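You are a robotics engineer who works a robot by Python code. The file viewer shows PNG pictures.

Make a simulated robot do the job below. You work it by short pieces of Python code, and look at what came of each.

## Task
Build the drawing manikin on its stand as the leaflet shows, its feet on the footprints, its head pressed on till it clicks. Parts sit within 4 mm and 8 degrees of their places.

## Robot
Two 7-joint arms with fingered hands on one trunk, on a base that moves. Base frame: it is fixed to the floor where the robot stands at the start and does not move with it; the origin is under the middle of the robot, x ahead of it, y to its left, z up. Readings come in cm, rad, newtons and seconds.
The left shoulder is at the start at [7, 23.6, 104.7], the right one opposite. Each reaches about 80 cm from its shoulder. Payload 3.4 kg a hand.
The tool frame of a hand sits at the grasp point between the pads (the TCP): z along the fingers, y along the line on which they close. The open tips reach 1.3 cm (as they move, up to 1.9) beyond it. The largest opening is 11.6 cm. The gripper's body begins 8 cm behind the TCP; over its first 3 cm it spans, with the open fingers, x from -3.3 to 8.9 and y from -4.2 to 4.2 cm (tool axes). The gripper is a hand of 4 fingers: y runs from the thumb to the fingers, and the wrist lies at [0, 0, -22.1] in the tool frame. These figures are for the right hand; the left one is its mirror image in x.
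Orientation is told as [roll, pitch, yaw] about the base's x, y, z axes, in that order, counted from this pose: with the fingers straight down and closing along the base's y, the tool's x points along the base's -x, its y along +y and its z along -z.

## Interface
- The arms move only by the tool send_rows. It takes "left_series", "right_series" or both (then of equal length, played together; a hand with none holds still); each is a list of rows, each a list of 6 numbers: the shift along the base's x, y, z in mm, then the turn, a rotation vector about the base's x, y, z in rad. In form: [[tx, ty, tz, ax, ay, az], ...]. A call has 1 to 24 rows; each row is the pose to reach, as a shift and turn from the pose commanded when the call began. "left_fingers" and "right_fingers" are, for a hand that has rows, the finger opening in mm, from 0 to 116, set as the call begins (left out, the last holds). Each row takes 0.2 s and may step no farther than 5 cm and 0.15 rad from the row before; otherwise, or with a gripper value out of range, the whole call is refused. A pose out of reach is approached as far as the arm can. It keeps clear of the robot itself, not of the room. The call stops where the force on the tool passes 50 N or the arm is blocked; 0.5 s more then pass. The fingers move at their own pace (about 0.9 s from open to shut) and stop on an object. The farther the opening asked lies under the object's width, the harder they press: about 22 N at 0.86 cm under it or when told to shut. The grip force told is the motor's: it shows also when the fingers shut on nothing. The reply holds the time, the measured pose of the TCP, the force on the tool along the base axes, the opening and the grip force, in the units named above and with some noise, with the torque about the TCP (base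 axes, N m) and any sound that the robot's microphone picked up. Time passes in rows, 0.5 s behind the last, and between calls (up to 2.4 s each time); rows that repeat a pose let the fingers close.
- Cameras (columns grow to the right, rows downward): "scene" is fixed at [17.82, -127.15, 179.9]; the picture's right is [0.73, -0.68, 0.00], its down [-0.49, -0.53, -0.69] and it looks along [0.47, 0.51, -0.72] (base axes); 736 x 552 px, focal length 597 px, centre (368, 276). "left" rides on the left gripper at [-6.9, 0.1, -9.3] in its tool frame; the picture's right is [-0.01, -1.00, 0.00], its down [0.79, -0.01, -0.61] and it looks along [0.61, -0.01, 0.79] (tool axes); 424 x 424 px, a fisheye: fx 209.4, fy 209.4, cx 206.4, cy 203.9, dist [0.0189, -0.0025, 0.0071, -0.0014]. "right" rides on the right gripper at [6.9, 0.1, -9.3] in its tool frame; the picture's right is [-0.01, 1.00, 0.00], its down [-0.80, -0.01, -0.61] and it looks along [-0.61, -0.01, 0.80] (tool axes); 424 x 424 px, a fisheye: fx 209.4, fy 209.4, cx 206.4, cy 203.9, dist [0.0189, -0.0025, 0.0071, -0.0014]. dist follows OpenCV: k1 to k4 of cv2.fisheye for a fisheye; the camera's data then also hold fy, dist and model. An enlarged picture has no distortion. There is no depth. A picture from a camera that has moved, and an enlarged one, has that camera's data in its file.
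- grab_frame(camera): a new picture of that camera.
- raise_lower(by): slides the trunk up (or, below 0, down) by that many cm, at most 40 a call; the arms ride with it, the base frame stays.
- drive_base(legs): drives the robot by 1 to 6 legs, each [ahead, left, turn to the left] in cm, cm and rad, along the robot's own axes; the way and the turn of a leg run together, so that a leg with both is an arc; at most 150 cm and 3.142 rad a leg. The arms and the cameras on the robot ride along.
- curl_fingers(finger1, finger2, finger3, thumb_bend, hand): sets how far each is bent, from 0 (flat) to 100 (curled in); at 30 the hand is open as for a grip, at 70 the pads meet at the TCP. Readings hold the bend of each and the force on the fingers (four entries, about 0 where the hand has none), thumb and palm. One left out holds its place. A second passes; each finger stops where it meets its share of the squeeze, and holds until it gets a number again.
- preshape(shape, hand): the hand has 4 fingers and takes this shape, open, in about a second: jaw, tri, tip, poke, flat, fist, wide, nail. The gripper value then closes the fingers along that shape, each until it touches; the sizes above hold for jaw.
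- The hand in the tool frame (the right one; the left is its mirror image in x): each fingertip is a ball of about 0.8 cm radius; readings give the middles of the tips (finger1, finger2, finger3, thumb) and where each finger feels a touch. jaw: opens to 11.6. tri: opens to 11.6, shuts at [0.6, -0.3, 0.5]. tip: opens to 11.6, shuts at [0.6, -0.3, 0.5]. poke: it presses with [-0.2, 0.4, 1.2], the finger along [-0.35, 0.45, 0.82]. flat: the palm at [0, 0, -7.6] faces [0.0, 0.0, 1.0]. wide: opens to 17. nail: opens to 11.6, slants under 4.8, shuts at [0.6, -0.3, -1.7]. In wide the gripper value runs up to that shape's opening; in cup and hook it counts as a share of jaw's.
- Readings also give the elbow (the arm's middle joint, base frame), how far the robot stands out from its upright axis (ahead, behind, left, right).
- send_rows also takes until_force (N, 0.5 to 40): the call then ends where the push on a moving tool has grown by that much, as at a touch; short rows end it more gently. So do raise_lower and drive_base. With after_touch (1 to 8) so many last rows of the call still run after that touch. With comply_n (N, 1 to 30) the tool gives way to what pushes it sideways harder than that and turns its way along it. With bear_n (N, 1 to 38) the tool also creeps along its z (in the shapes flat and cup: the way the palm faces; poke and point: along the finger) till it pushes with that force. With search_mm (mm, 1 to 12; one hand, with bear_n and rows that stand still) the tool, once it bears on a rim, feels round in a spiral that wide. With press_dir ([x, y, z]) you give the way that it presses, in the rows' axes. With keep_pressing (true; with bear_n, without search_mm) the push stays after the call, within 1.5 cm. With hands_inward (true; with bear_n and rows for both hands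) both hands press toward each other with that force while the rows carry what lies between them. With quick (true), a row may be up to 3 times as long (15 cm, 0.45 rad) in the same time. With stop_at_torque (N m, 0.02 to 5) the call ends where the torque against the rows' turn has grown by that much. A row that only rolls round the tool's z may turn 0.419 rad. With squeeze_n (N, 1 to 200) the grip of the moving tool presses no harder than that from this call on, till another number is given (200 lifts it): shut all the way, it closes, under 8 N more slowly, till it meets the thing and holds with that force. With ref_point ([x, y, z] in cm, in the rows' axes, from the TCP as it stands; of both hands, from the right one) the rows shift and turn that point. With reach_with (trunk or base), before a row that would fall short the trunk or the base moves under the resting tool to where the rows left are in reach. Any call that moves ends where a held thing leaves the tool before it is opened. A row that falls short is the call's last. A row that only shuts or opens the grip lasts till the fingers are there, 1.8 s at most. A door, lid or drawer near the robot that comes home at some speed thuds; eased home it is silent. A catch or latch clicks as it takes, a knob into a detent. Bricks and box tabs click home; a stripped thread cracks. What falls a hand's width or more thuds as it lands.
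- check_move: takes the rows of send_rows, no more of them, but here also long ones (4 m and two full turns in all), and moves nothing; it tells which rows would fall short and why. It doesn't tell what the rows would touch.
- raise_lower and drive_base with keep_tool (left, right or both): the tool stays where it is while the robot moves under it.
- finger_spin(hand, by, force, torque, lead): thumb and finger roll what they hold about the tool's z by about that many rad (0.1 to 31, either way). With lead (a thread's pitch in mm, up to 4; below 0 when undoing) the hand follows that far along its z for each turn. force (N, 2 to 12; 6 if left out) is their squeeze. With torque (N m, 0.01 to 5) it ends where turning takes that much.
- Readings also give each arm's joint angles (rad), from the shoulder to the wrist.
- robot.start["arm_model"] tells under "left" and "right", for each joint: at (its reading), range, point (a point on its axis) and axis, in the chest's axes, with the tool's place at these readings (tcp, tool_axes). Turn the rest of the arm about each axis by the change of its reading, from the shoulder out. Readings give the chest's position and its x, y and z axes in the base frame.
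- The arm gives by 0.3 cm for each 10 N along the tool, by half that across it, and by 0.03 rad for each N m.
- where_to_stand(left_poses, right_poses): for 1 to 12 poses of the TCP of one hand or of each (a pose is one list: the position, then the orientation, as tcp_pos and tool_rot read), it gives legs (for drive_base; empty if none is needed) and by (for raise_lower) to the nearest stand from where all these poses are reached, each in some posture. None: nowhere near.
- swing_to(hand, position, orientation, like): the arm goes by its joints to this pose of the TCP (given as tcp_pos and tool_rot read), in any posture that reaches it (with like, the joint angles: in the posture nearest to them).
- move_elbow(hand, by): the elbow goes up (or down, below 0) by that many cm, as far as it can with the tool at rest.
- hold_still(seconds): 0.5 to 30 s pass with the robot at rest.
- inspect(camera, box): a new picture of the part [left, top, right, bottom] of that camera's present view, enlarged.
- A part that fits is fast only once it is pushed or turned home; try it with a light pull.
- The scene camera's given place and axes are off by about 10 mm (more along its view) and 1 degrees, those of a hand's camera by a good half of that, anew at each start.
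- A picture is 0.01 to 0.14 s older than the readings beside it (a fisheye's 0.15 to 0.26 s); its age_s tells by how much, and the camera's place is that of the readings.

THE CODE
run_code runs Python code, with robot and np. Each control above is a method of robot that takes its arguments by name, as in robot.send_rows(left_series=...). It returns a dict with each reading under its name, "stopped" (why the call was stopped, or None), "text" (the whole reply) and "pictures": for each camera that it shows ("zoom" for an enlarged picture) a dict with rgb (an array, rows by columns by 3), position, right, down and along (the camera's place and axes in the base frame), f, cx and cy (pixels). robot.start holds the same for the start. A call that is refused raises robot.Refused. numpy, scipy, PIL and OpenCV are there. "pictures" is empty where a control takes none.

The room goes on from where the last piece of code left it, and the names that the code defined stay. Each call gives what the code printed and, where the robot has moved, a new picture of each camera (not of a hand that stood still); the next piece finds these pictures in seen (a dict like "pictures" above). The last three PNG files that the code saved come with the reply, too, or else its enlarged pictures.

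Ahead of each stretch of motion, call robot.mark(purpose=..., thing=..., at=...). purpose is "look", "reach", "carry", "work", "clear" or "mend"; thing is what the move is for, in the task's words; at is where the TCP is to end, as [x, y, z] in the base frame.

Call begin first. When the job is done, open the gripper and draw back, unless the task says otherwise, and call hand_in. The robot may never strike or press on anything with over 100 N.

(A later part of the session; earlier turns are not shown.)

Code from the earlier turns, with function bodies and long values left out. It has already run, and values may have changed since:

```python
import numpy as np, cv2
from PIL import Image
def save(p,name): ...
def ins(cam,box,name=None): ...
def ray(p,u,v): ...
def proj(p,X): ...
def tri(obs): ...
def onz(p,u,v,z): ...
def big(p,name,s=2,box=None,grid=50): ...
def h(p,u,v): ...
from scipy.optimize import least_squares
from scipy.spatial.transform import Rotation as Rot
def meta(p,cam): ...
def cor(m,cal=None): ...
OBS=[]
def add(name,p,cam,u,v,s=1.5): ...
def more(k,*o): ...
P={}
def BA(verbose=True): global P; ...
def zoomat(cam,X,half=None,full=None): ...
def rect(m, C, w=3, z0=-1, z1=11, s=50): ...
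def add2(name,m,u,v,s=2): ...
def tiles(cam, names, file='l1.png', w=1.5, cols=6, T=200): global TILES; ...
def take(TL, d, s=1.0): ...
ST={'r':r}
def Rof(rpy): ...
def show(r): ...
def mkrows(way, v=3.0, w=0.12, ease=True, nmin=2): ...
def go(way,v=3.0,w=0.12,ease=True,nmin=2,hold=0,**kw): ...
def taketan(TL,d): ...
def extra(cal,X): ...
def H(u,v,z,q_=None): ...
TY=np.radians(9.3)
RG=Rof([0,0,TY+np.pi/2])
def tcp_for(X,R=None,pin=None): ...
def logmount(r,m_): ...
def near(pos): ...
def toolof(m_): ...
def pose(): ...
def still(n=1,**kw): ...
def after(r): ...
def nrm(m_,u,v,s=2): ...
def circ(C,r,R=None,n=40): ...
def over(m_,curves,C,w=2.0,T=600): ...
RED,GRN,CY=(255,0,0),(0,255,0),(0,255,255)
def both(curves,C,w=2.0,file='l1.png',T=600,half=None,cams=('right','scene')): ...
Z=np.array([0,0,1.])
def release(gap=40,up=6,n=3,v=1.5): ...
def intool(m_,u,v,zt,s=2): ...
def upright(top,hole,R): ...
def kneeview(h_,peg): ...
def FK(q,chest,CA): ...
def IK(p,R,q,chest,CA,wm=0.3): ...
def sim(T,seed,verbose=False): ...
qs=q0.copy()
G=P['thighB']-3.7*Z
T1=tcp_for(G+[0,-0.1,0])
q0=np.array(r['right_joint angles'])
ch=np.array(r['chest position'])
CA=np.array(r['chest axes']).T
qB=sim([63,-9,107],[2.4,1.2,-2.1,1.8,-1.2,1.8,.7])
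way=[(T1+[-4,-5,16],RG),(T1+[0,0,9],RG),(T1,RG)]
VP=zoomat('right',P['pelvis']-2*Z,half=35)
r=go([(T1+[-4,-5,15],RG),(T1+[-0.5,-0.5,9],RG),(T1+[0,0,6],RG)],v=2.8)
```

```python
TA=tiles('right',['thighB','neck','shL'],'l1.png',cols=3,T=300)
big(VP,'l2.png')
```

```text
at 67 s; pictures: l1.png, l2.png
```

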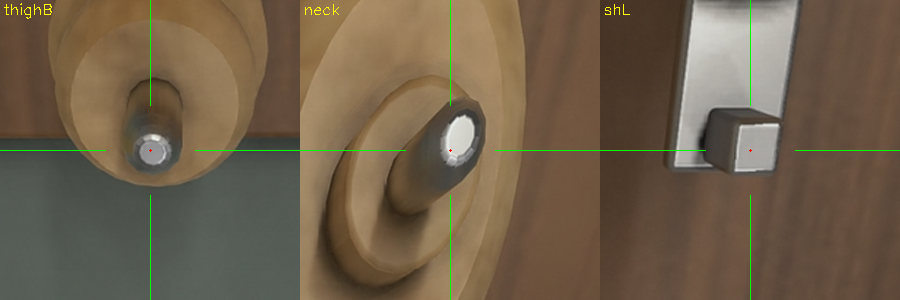

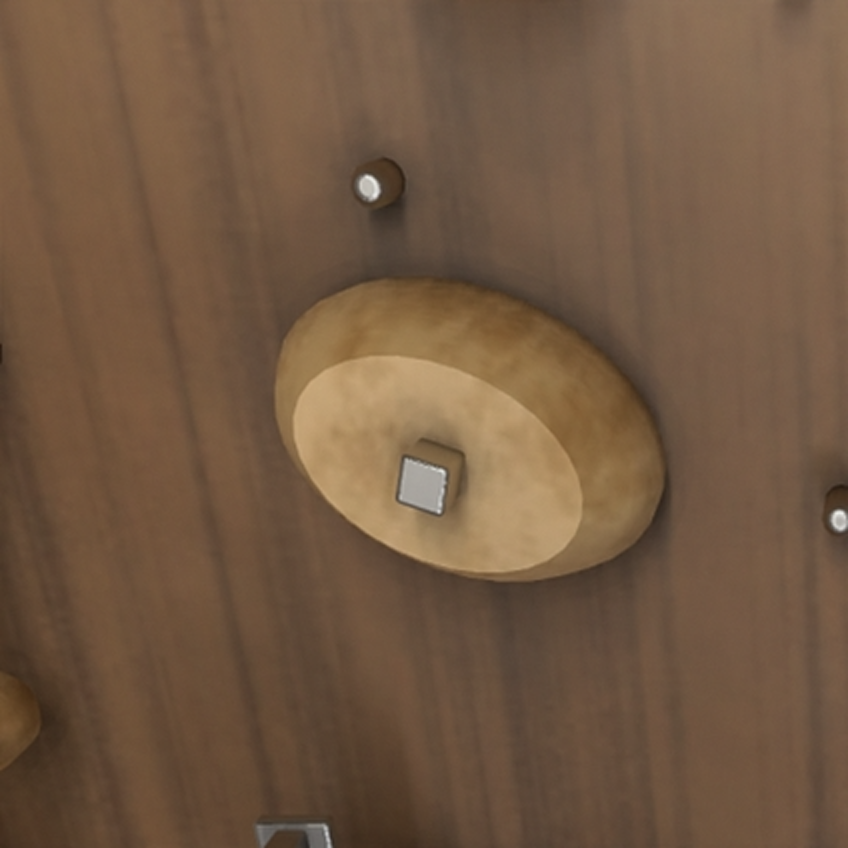

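```python
T1=tcp_for(G+[-0.02,0.02,0],RG,[1.97,0,0.5])
r=go([(T1,RG)],v=1.8); after(r)
m0=zoomat('right',G,half=60); big(m0,'l1.png'); p_,R_=pose(); print(p_,T1)
r=still(4,right_fingers=0,squeeze_n=12); after(r)
p0,R0_=pose()
robot.mark(purpose='carry',thing='second thigh',at=tcp_for(P['s2']-1.3*Z,RG,[1.9,0,6.07]).tolist())
r=go([(p0+[0,0,3.0],R0_)],v=0.7,until_force=6); after(r)
m=zoomat('right',G+[0,0,3.0],half=60); big(m,'l2.png')
```

```text
stop: None | t 68.0 tcp [73.58, 10.16, 87.27] rot [ 0.    0.   99.29] F [0.3, -0.6, -0.9] T [0.0, -0.01, 0.0] gap 4.31 grip 0.0
   tips [[1.9, 2.97, 0.47], [-1.96, 2.94, 0.39], [-1.96, -2.82, 0.38], [1.92, -2.95, 0.36]] ff [0.0, 0.0, 0.0, 0.0, 0.0, 0.0]
    right_joint angles: [1.822, 0.318, -2.089, 1.148, -1.159, 1.288, 0.815]
    right joints allow a turn about the tool's z of: [2.269, -3.84]
[73.54 10.15 87.28] [73.58 10.36 87.36]
stop: None | t 70.2 tcp [73.57, 10.16, 87.26] rot [ 0.    0.   99.29] F [0.2, 0.1, 0.4] T [0.01, -0.01, -0.02] gap 1.34 grip 4.5
   tips [[1.83, 1.88, 0.45], [-1.9, 0.62, 0.55], [-1.9, -0.72, 0.48], [1.92, -1.86, 0.47]] ff [2.6, 0.0, 0.1, 0.0, 2.6, 0.0]
    right_mean force: [0.01, -0.18, 0.16]
    right_touch: [[1.77, 1.34, 0.41], -, -, [1.66, -1.23, 0.51]]
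    right_joint angles: [1.822, 0.319, -2.089, 1.15, -1.159, 1.286, 0.815]
    right joints allow a turn about the tool's z of: [2.269, -3.84]
stop: None | t 72.0 tcp [73.66, 10.17, 90.46] rot [ 0.    0.   99.29] F [0.1, -0.4, 0.2] T [0.04, 0.04, 0.02] gap 1.36 grip 5.3
   tips [[1.83, 1.88, 0.45], [-1.9, 0.62, 0.55], [-1.9, -0.56, 0.51], [1.85, -1.96, 0.48]] ff [4.5, 0.0, 0.0, 0.0, 4.5, 0.0]
    right_touch: [[1.7, 1.28, 0.46], -, -, [1.76, -1.26, 0.4]]
    right_joint angles: [1.869, 0.328, -2.066, 1.154, -1.141, 1.342, 0.81]
    right joints allow a turn about the tool's z of: [2.269, -3.84]
at 72 s; pictures: scene, right, l1.png, l2.png
```

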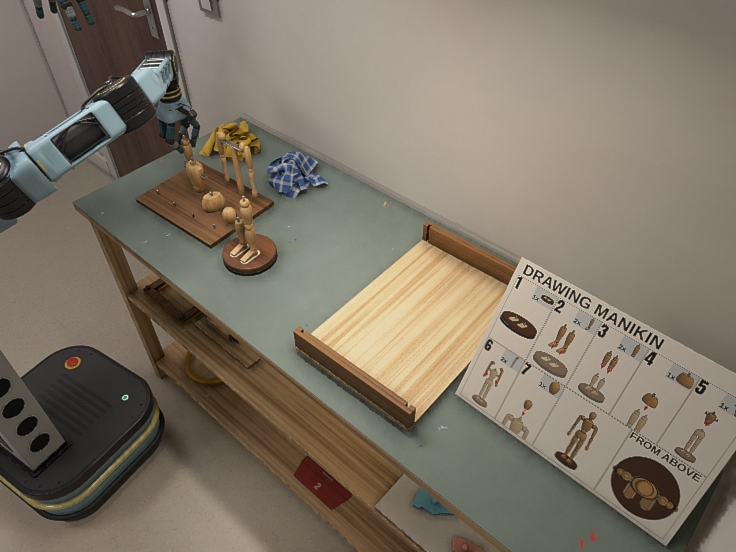

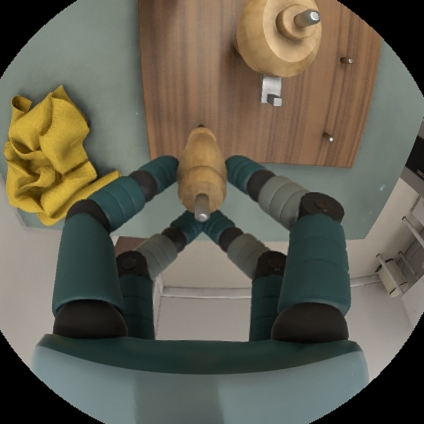

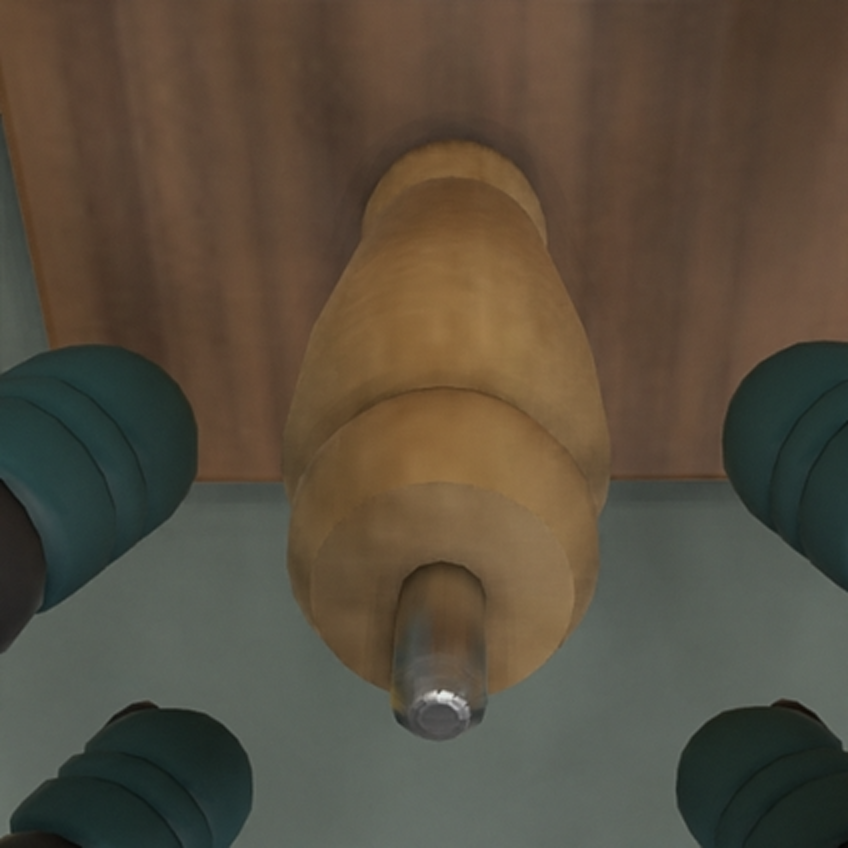

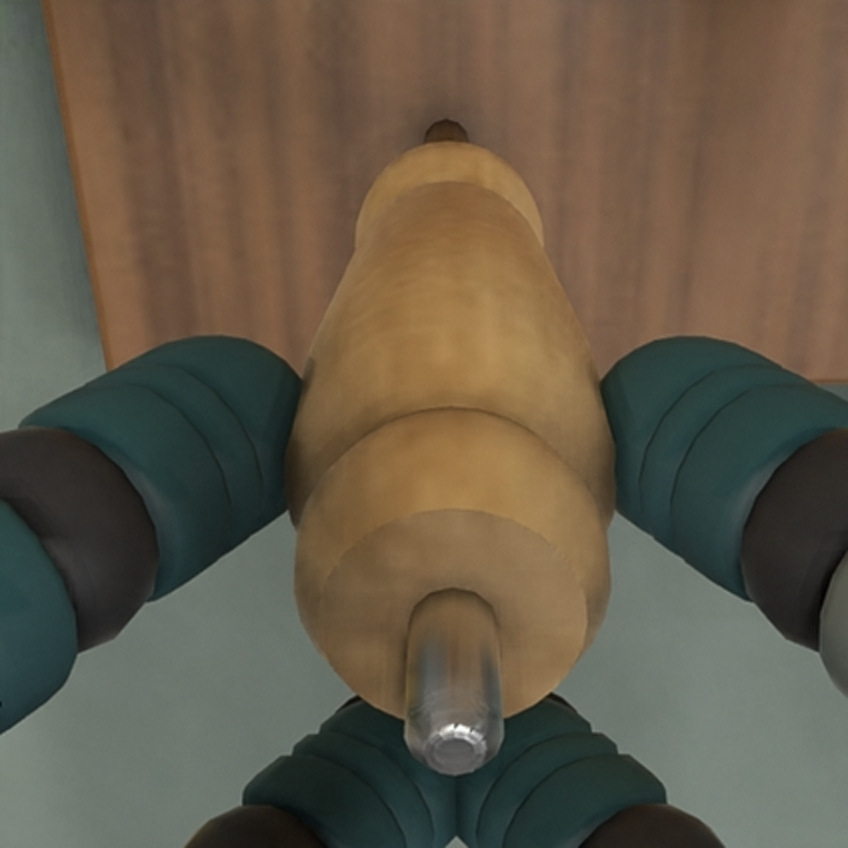

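```python
zt=-3.25; zb=zt+9.17
print('ref',intool(m0,439,716,zt),intool(m0,455,141,zb-.75),intool(m0,362,222,zb-.9),intool(m0,546,228,zb-.9))
top=intool(m,455,750,zt); ap=intool(m,448,141,zb-.75); l_,r_=intool(m,357,225,zb-.9),intool(m,543,230,zb-.9); print(top,ap,l_,r_)
k=np.array([ap[0]-1.01,(l_[1]+r_[1])/2,zb-.85]); HOLE=k+(k-top)*.85/(k[2]-top[2]); print(HOLE)
RU=upright(top,HOLE,RG)
T2=tcp_for(P['s2']+[0,0,2.4],RU,HOLE); p0,_=pose(); print(T2)
way=[(p0+[-0.5,0,7],RG),([70,6,101],RU),([66.5,-5,101.5],RU),(T2+[0,3,0.8],RU),(T2,RU)]
print(robot.check_move(right_series=mkrows(way))['text'])
r=go(way,v=2.8); after(r)
p_,R_=pose(); h_=p_+R_@HOLE; print(p_,T2,'hole',h_)
kneeview(h_,P['s2'])
```

```text
ref [ 1.98  0.05 -3.25] [2.97 0.03 5.17] [ 2.17 -0.98  5.02] [2.1  1.01 5.02]
[ 1.66  0.19 -3.25] [2.89 0.04 5.17] [ 2.04 -0.96  5.02] [1.99 1.06 5.02]
[1.9  0.04 5.92]
lean deg [ 1.33  1.17 -0.  ]
[ 66.52 -25.98  99.92]
every row is in reach
right fingertips at the last pose, as now bent (base frame): [[65.0, -28.1, 99.6], [65.7, -24.2, 99.6], [66.9, -24.0, 99.6], [68.8, -27.5, 99.6]]
stop: None | t 77.3 tcp [66.57, -25.96, 100.13] rot [ 0.52 -1.55 99.35] F [0.1, -0.6, -0.6] T [0.01, 0.0, -0.01] gap 1.41 grip 5.6
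   tips [[1.86, 1.71, 0.29], [-1.9, 0.62, 0.55], [-1.9, -0.56, 0.51], [1.94, -1.96, 0.48]] ff [4.4, 0.0, 0.0, 0.1, 4.5, 0.0]
    right_touch: [[1.71, 1.1, 0.39], -, -, [1.65, -1.41, 0.39]]
    right_joint angles: [2.375, 1.454, -2.11, 1.71, -1.421, 1.817, 0.361]
    right joints allow a turn about the tool's z of: [2.618, -3.316]
[ 66.56 -26.   100.15] [ 66.52 -25.98  99.92] hole [ 66.74 -27.74  94.18]
at 77 s; pictures: scene, right, l1.png
```

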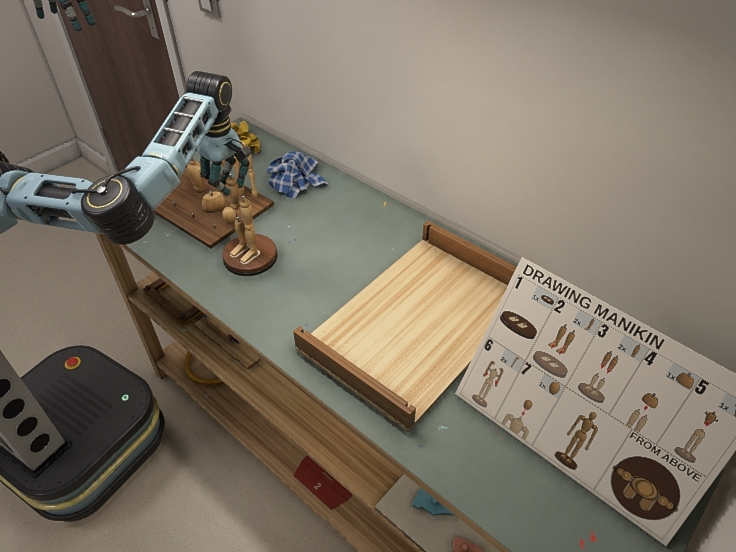

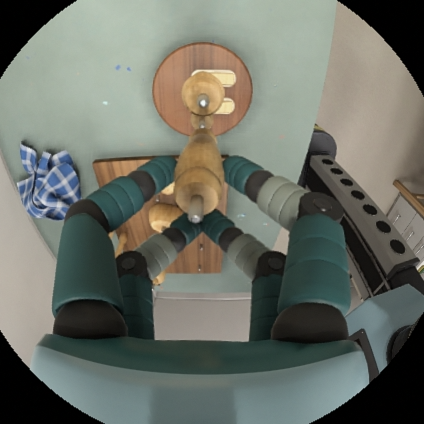

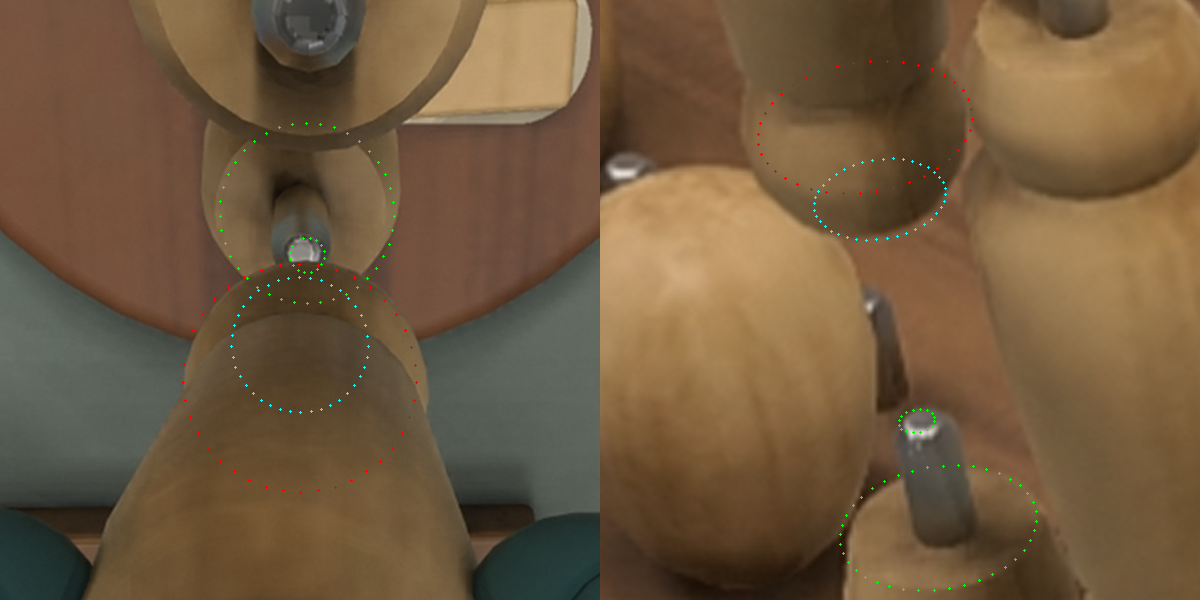

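```python
m=zoomat('right',p_+R_@np.array([1.9,0,0.4]),half=60); big(m,'l2.png')
```

```text
at 77 s; pictures: l2.png
```

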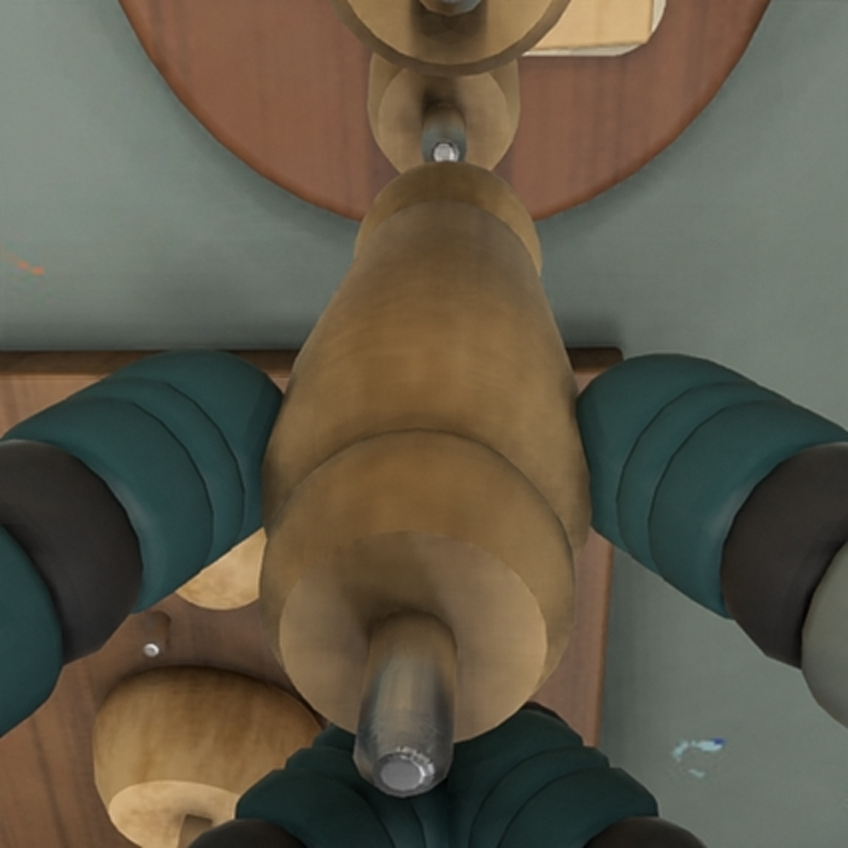

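```python
top=intool(m,401,772,zt); ap=intool(m,448,162,zb-.75); l_,r_=intool(m,355,248,zb-.9),intool(m,540,258,zb-.9); print(top,ap,l_,r_)
k=np.array([ap[0]-1.01,(l_[1]+r_[1])/2,zb-.85]); HOLE=k+(k-top)*.85/(k[2]-top[2]); print(HOLE)
peg=H(446,152,P['s2'][2],cor(m)); print('peg',peg)
RU=upright(top,HOLE,R_)
r=go([(tcp_for(peg+1.0*Z,RU,HOLE),RU),(tcp_for(peg-1.5*Z,RU,HOLE),RU)],v=0.3,w=0.012,until_force=3,ease=False)
after(r); p_,R_=pose(); h_=p_+R_@HOLE; print(p_,'hole',h_)
both([(circ(h_,.6),RED)],h_,w=4.5,half=55)
```

```text
[ 1.59 -0.1  -3.25] [2.83 0.11 5.17] [ 1.96 -0.91  5.02] [1.85 1.11 5.02]
[1.84 0.12 5.92]
peg [ 66.71 -27.76  91.55]
lean deg [ 0.4  -1.99  0.  ]
stop: None | t 80.8 tcp [66.35, -26.08, 96.16] rot [-1.32 -1.6  99.29] F [0.6, 0.2, 3.4] T [-0.07, 0.02, 0.02] gap 1.4 grip 7.3
   tips [[1.88, 1.71, 0.35], [-1.9, 0.62, 0.55], [-1.9, -0.56, 0.51], [1.92, -1.89, 0.49]] ff [4.8, 0.0, 0.1, 0.0, 4.6, 0.0]
    right_touch: [[1.65, 1.25, 0.43], -, -, [1.73, -1.38, 0.32]]
    right_joint angles: [2.309, 1.531, -2.128, 1.789, -1.487, 1.71, 0.365]
    right joints allow a turn about the tool's z of: [2.618, -3.316]
[ 66.39 -26.05  96.04] hole [ 66.68 -27.7   90.07]
at 81 s; pictures: scene, right, l1.png
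```

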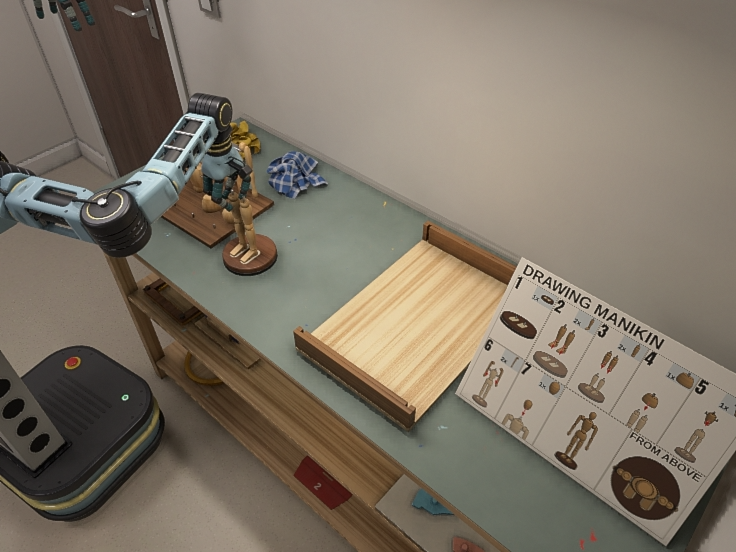

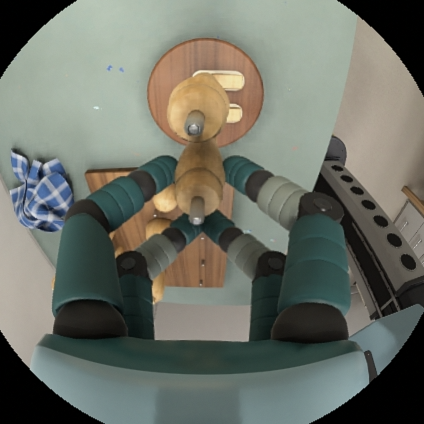

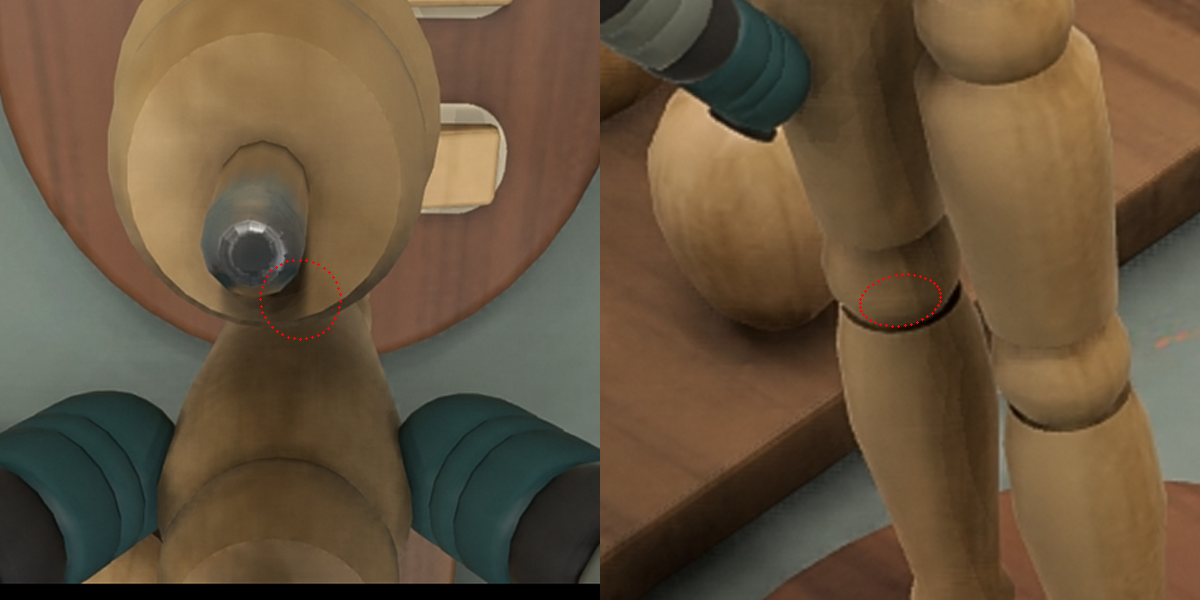

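```python
robot.mark(purpose='clear',thing='second thigh',at=(p_+7*Z).tolist())
r=still(3,right_fingers=46)
r=robot.raise_lower(by=7); ST['r']=r; show(r); after(r)
P['t2']=P['s2']+7.83*Z
TA=tiles('right',['t1','t2'],'l1.png',cols=4); TB=tiles('scene',['t1','t2'],'l2.png',cols=4)
# pelvis outline from the overhead picture
q=cor(VP); ztop=P['pelvis'][2]-1.3
top_pts=[(294,420),(305,385),(340,361),(385,354),(440,364),(500,392),(555,440),(582,500),(570,540),(535,566),(490,572),(430,562),(370,530),(320,482)]
out_pts=[(275,390),(290,330),(335,292),(395,278),(470,284),(550,315),(620,375),(660,440),(665,480),(645,530),(595,568),(520,582)]
def fitell(X):
    f=lambda a:np.hypot(*(((X[:,:2]-a[:2])@np.array([[np.cos(a[4]),-np.sin(a[4])],[np.sin(a[4]),np.cos(a[4])]]))/a[2:4]).T)-1
    s=least_squares(f,[*X[:,:2].mean(0),3,2,-0.1]); return s.x[:4],np.degrees(s.x[4]),np.abs(s.fun).max()
print(fitell(np.array([H(u,v,ztop,q) for u,v in top_pts])))
for zz in (1.0,1.5,2.0): print(zz,fitell(np.array([H(u,v,81.4+zz,q) for u,v in out_pts])))
sq=np.array([H(u,v,P['pelvis'][2],q) for u,v in [(403,456),(448,468),(442,516),(396,503)]]); print(sq.mean(0),np.diff(sq,axis=0),P['pelvis'])
print('peg2',H(369,186,82.7,q),P['peg2'],'shR',P['shR'])
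C=np.array([*P['pelvis'][:2],81.4]); Image.fromarray(rect(zoomat('scene',C+2*Z),C,w=5,z0=-3,z1=7,s=70)).save('l3.png')
```

```text
stop: None | t 82.3 tcp [66.38, -26.05, 96.1] rot [-1.32 -1.72 99.29] F [0.1, 0.2, 0.8] T [0.0, 0.01, 0.03] gap 4.53 grip 0.0
   tips [[1.92, 3.15, 0.52], [-1.91, 3.04, 0.51], [-1.9, -3.16, 0.48], [1.88, -3.11, 0.57]] ff [0.0, 0.0, 0.0, 0.0, 0.0, 0.1]
    right_mean force: [0.05, 0.26, 0.61]
    right_joint angles: [2.309, 1.532, -2.128, 1.789, -1.487, 1.709, 0.365]
    right joints allow a turn about the tool's z of: [2.618, -3.316]
stop: None | t 83.7 tcp [66.38, -26.05, 102.88] rot [-1.2  -1.6  99.35] F [0.0, 0.0, 0.2] T [-0.02, -0.04, -0.02] gap 4.53 grip 0.1
   tips [[1.92, 3.15, 0.52], [-1.91, 3.04, 0.51], [-1.9, -3.16, 0.48], [1.88, -3.11, 0.57]] ff [0.0, 0.1, 0.1, 0.0, 0.0, 0.0]
    right_joint angles: [2.365, 1.532, -2.187, 1.789, -1.487, 1.705, 0.361]
(array([70.22, -9.06,  2.17,  1.38]), np.float64(-12.07614231608895), np.float64(0.014385252634093515))
1.0 (array([70.33, -8.93,  3.19,  2.19]), np.float64(-6.380883623453512), np.float64(0.011585989942756947))
1.5 (array([70.24, -9.03,  3.14,  2.15]), np.float64(-6.380883607577792), np.float64(0.011585990026181658))
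2.0 (array([70.14, -9.14,  3.09,  2.12]), np.float64(-6.380883609876855), np.float64(0.011585990012709768))
[70.21 -9.05 86.76] [[-0.64  0.06  0.  ]
 [ 0.08  0.67  0.  ]
 [ 0.67 -0.07  0.  ]] [70.02 -8.85 86.76]
peg2 [ 71.87 -12.23  82.7 ] [ 71.71 -11.99  82.7 ] shR [71.81 -3.47 88.94]
at 84 s; pictures: scene, right, left, l1.png, l2.png, l3.png
```

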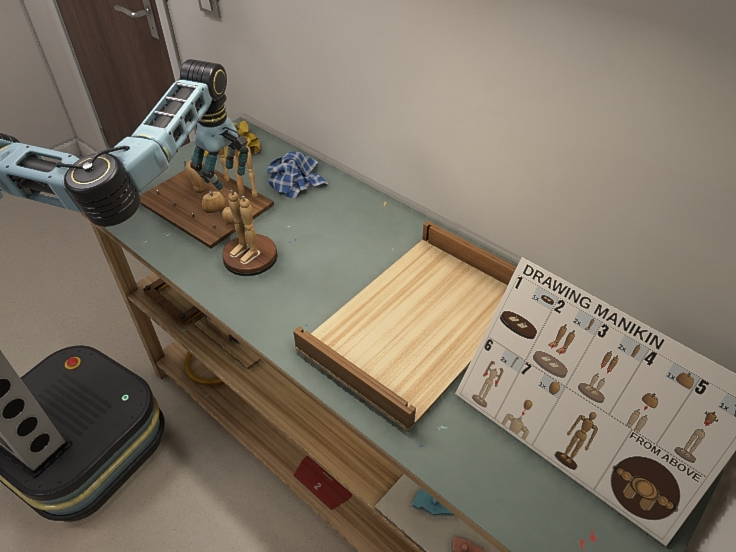

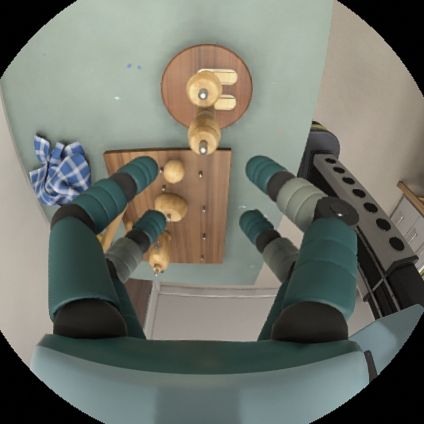

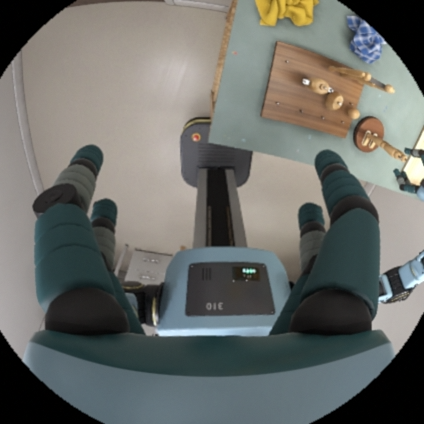

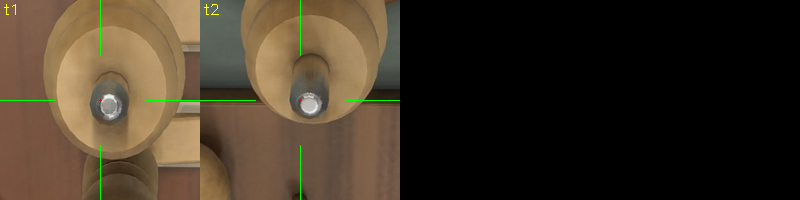

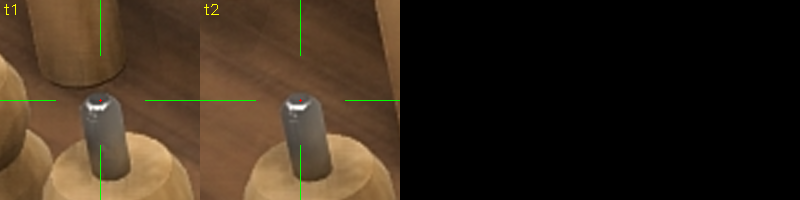

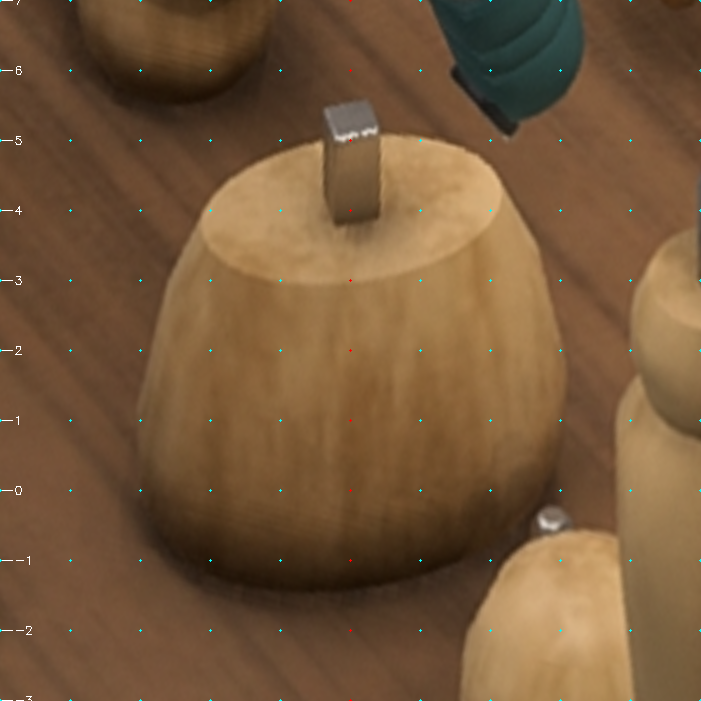

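```python
take(TA,dict(t2=(310,104))); take(TB,dict(t2=(298,99)),0.8)
P['t2']=tri([(cor(a[1]),a[2],a[3]) for a in OBS if a[0]=='t2'])[0]
n,m_,u,v,k=TA['t'][0]; n2,m2,u2,v2,k2=TB['t'][0]
P['t1']=tri([(cor(m_),u+9*k,v+6*k),(cor(m2),u2-3*k2,v2-1*k2)])[0]; d=P['t2']-P['t1']; print(P['t1'],P['t2'],np.linalg.norm(d),np.degrees(np.arctan2(d[1],d[0])))
RP=Rof([0,0,np.radians(90-6.3)])
T1=np.array([70.1,-8.95,83.3]); p0,_=pose()
robot.mark(purpose='reach',thing='pelvis',at=T1.tolist())
way=[(p0+[0.5,6,-0.5],RG),(T1+[-0.5,-2,12],RP),(T1+7*Z,RP)]
print(robot.check_move(right_series=mkrows(way+[(T1,RP)]))['text'])
r=go(way,v=2.6,right_fingers=66); after(r)
VP=zoomat('right',P['pelvis']-2*Z,half=45); big(VP,'l1.png')
```

```text
[ 67.16 -31.3   99.44] [ 66.56 -27.77  99.5 ] 3.582544492118717 99.59847140712824
every row is in reach
right fingertips at the last pose, as now bent (base frame): [[66.9, -10.6, 82.9], [67.3, -6.8, 82.9], [73.5, -7.5, 82.9], [73.1, -11.2, 82.9]]
stop: None | t 86.3 tcp [70.13, -8.84, 90.48] rot [ 0.17  0.29 83.71] F [-0.1, -0.6, 0.6] T [0.04, 0.0, 0.01] gap 6.58 grip 0.1
   tips [[1.89, 4.07, 0.44], [-1.86, 4.08, 0.46], [-1.91, -4.07, 0.51], [1.89, -4.09, 0.49]] ff [0.1, 0.1, 0.0, 0.0, 0.0, 0.0]
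    right_joint angles: [1.89, 0.963, -2.168, 1.681, -1.421, 1.227, 1.016]
    right joints allow a turn about the tool's z of: [1.92, -4.014]
at 86 s; pictures: scene, right, l1.png
```

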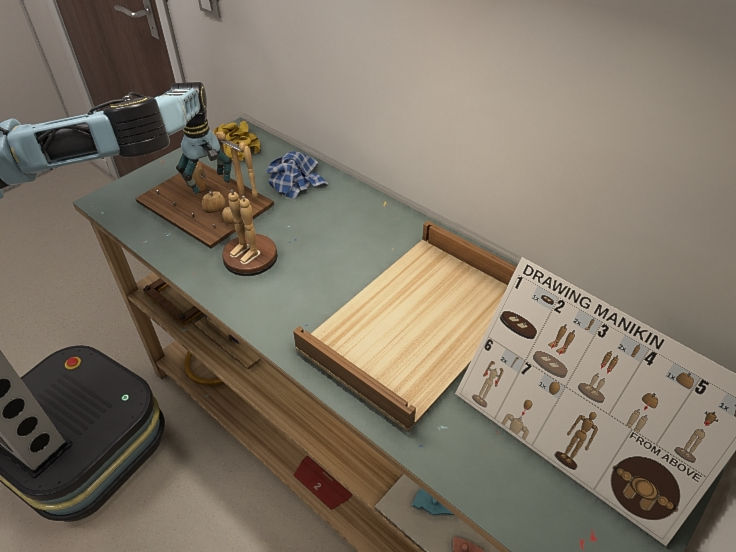

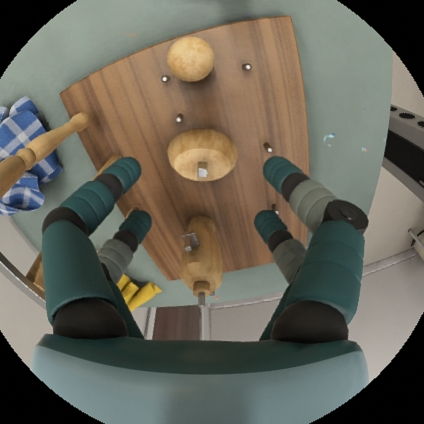

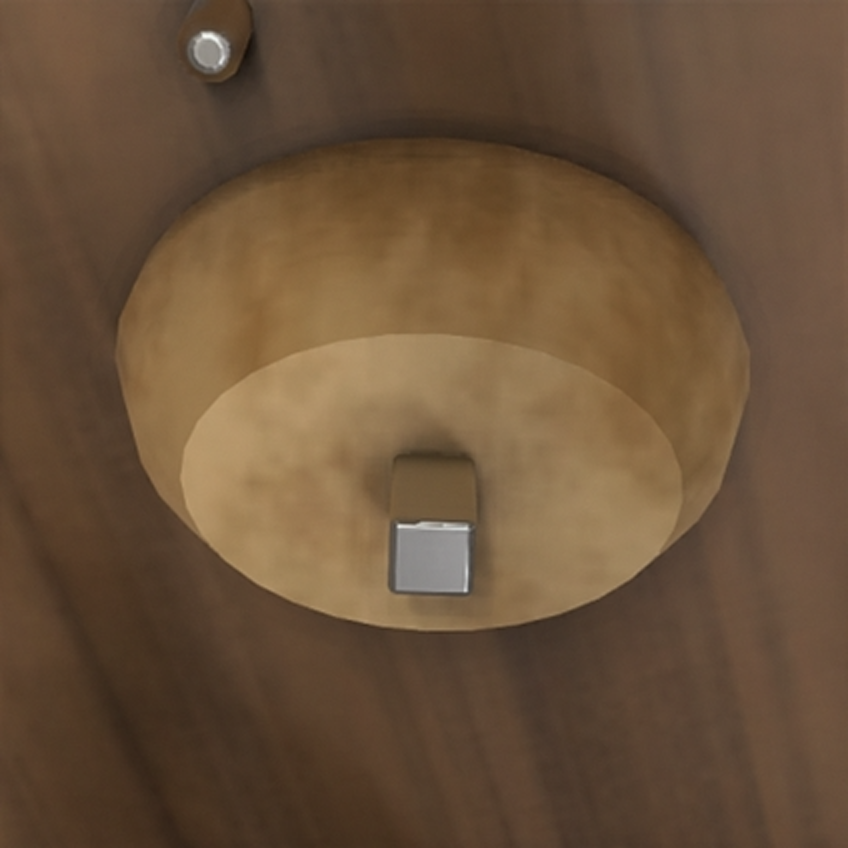

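```python
q=cor(VP)
tp=[(181,478),(200,410),(270,358),(350,337),(420,333),(500,341),(590,374),(660,435),(682,495),(660,553),(580,604),(450,631),(330,614),(240,574),(197,530)]
print(fitell(np.array([H(u,v,ztop,q) for u,v in tp])))
sq=np.array([H(u,v,P['pelvis'][2],q) for u,v in [(391,520),(474,524),(471,595),(389,592)]]); e=np.diff(np.r_[sq,sq[:1]],axis=0); print(sq.mean(0),np.degrees(np.arctan2(e[:,1],e[:,0])))
op=[(115,355),(135,280),(200,205),(300,152),(420,137),(540,152),(650,205),(725,295),(750,375)]
print(fitell(np.array([H(u,v,82.6,q) for u,v in op])))
C=np.r_[sq.mean(0)[:2],0]
def ell(C,a,b,yaw,n=60):
    t=np.linspace(0,2*np.pi,n+1); return np.array(C)+np.stack([a*np.cos(t),b*np.sin(t),0*t],1)@Rot.from_euler('z',yaw).as_matrix().T
yw=np.radians(-8)
both([(ell(C+ztop*Z,2.17,1.38,yw),RED),(ell(C+82.7*Z,3.12,2.0,yw),GRN)],C+84*Z,w=4,half=50)
```

```text
(array([69.99, -8.75,  2.2 ,  1.42]), np.float64(-10.30972570399806), np.float64(0.014232481921064521))
[69.97 -8.77 86.76] [170.56  81.75  -8.79 -99.05]
(array([70.03, -8.41,  3.2 ,  2.54]), np.float64(-10.180374313056479), np.float64(0.006765909801851988))
at 86 s; pictures: l1.png
```

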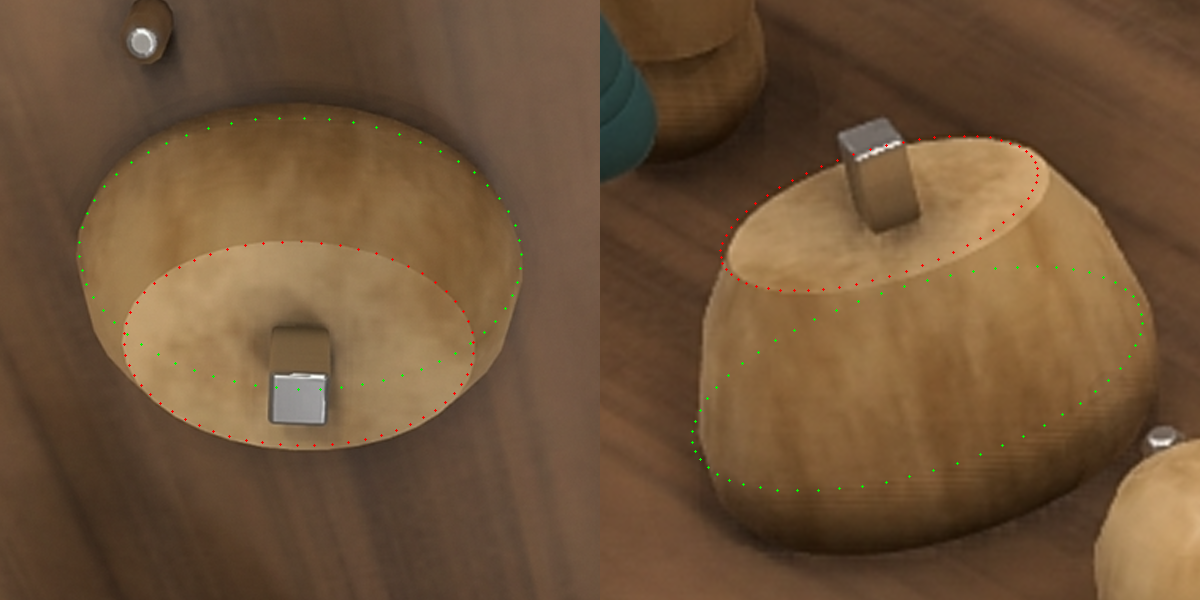

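```python
RP=Rof([0,0,np.radians(90-9.3)]); T1=np.array([69.98,-8.77,83.35])
r=go([(T1+4*Z,RP),(T1,RP)],v=1.2,until_force=5); after(r); print(pose()[0])
m0=zoomat('right',P['pelvis']-2.5*Z,half=75); big(m0,'l1.png')
if r['stopped'] is None:
    r=still(5,right_fingers=0,squeeze_n=14); after(r)
    m=zoomat('right',P['pelvis']-2.5*Z,half=75); big(m,'l2.png')
```

```text
stop: None | t 89.7 tcp [70.0, -8.94, 83.16] rot [-0.11 -0.29 80.67] F [-0.4, 0.6, -0.5] T [0.02, 0.0, -0.01] gap 6.58 grip 0.1
   tips [[1.89, 4.07, 0.44], [-1.86, 4.08, 0.46], [-1.91, -4.07, 0.51], [1.89, -4.09, 0.49]] ff [0.0, 0.0, 0.0, 0.0, 0.1, 0.0]
    right_joint angles: [1.716, 0.918, -2.171, 1.607, -1.494, 1.079, 1.073]
    right joints allow a turn about the tool's z of: [1.92, -4.014]
[70.1  -9.05 83.18]
stop: None | t 92.3 tcp [70.07, -8.84, 83.3] rot [-0.23 -0.29 80.79] F [-2.1, 1.1, 1.5] T [-0.06, -0.01, 0.04] gap 2.73 grip 11.5
   tips [[1.85, 1.8, 0.28], [-1.88, 1.76, 0.28], [-1.94, -1.82, 0.26], [1.89, -1.82, 0.27]] ff [7.5, 7.6, 8.4, 0.0, 10.4, 0.0]
    right_mean force: [0.08, 0.88, 0.21]
    right_touch: [[1.37, 1.94, -0.62], [-1.55, 1.87, -0.66], [-1.56, -1.98, -0.57], [1.63, -2.01, -0.25]]
    right_joint angles: [1.716, 0.918, -2.173, 1.609, -1.496, 1.079, 1.077]
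    right joints allow a turn about the tool's z of: [1.92, -4.014]
at 92 s; pictures: scene, right, l1.png, l2.png
```

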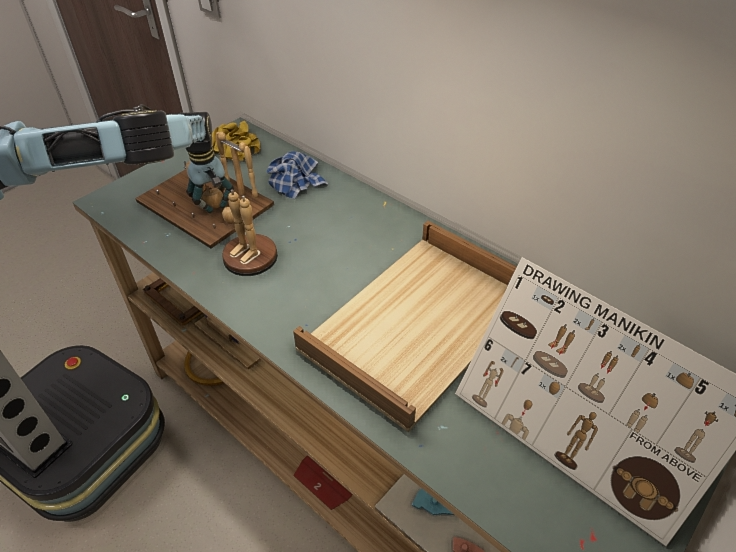

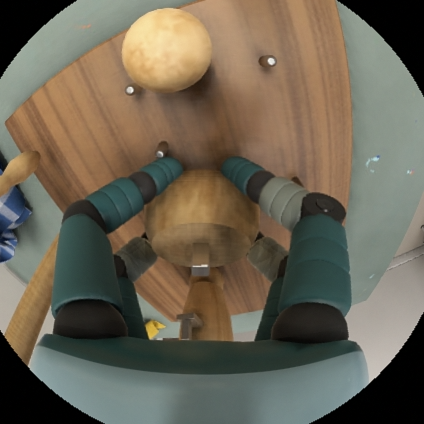

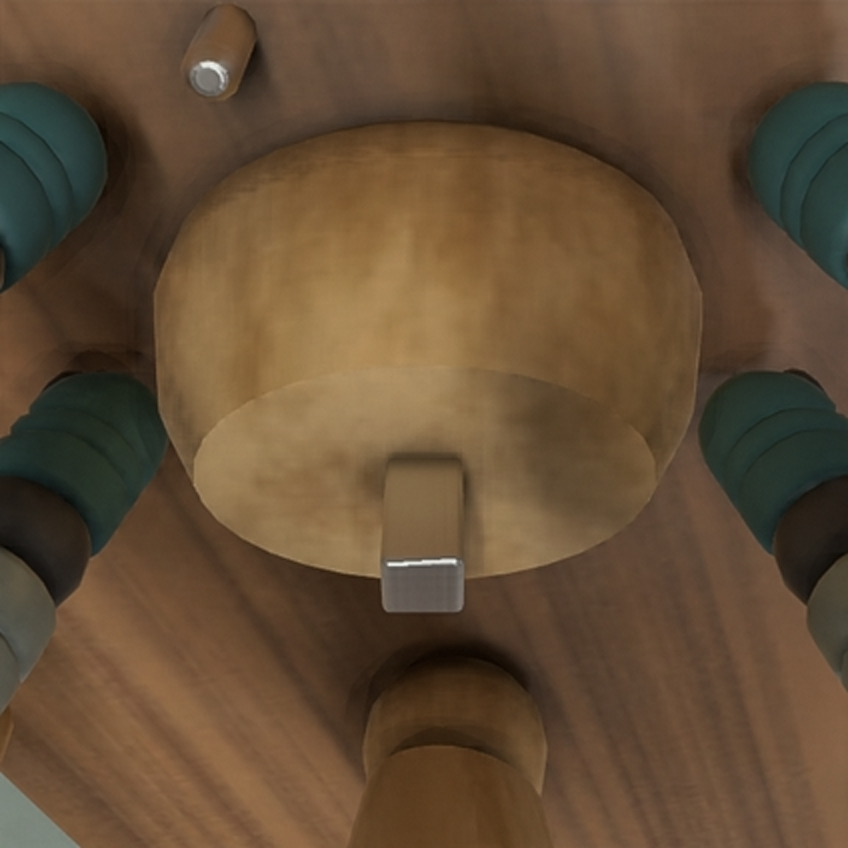

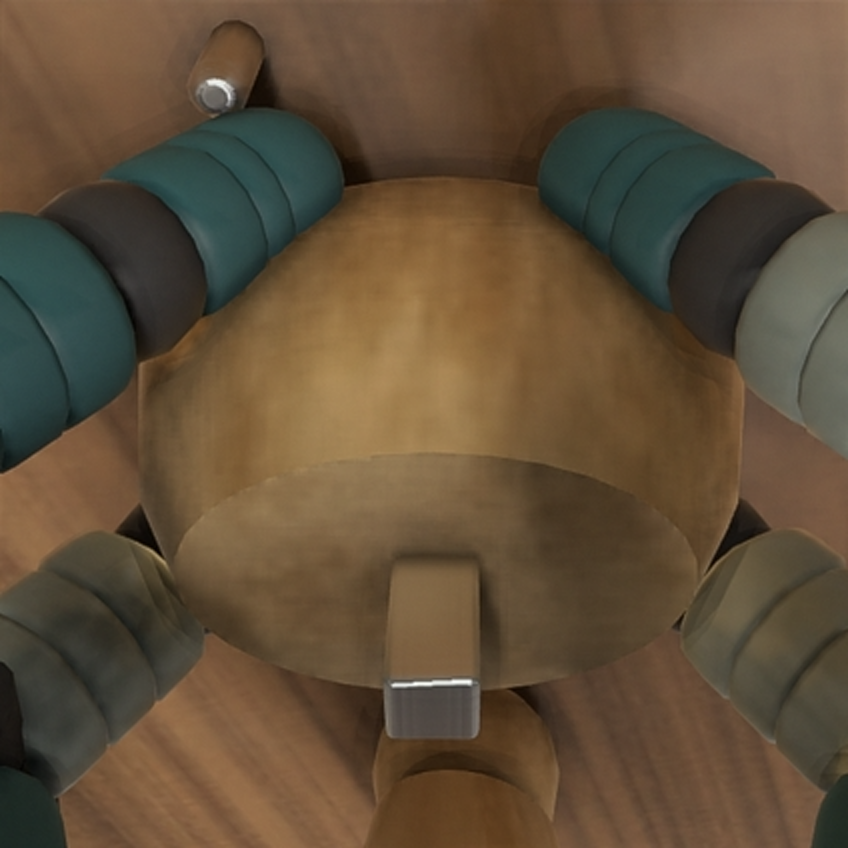

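```python
mref=m; p0,R0_=pose()
robot.mark(purpose='carry',thing='pelvis',at=[66.9,-29.5,98.8])
r=go([(p0+[0,0,4.0],R0_)],v=1.0,until_force=6); after(r)
p_,R_=pose()
m=zoomat('right',p_+R_@np.array([0,0,-1.2]),half=75); big(m,'l1.png')
ms=zoomat('scene',p_); big(ms,'l2.png',box=(200,130,540,420),s=3)
```

```text
stop: None | t 94.4 tcp [70.11, -8.91, 87.08] rot [-0.23 -0.29 80.79] F [0.7, 0.7, -1.1] T [0.01, -0.03, -0.01] gap 2.8 grip 10.2
   tips [[1.89, 1.73, 0.3], [-1.9, 1.66, 0.33], [-1.94, -1.82, 0.26], [1.89, -1.82, 0.27]] ff [7.4, 7.0, 8.4, 0.0, 6.3, 0.0]
    right_touch: [[1.5, 1.9, -0.63], [-1.5, 1.89, -0.61], [-1.5, -1.88, -0.62], [1.56, -2.01, -0.61]]
    right_joint angles: [1.796, 0.963, -2.14, 1.665, -1.477, 1.173, 1.079]
    right joints allow a turn about the tool's z of: [1.92, -4.014]
at 94 s; pictures: scene, right, l1.png, l2.png
```

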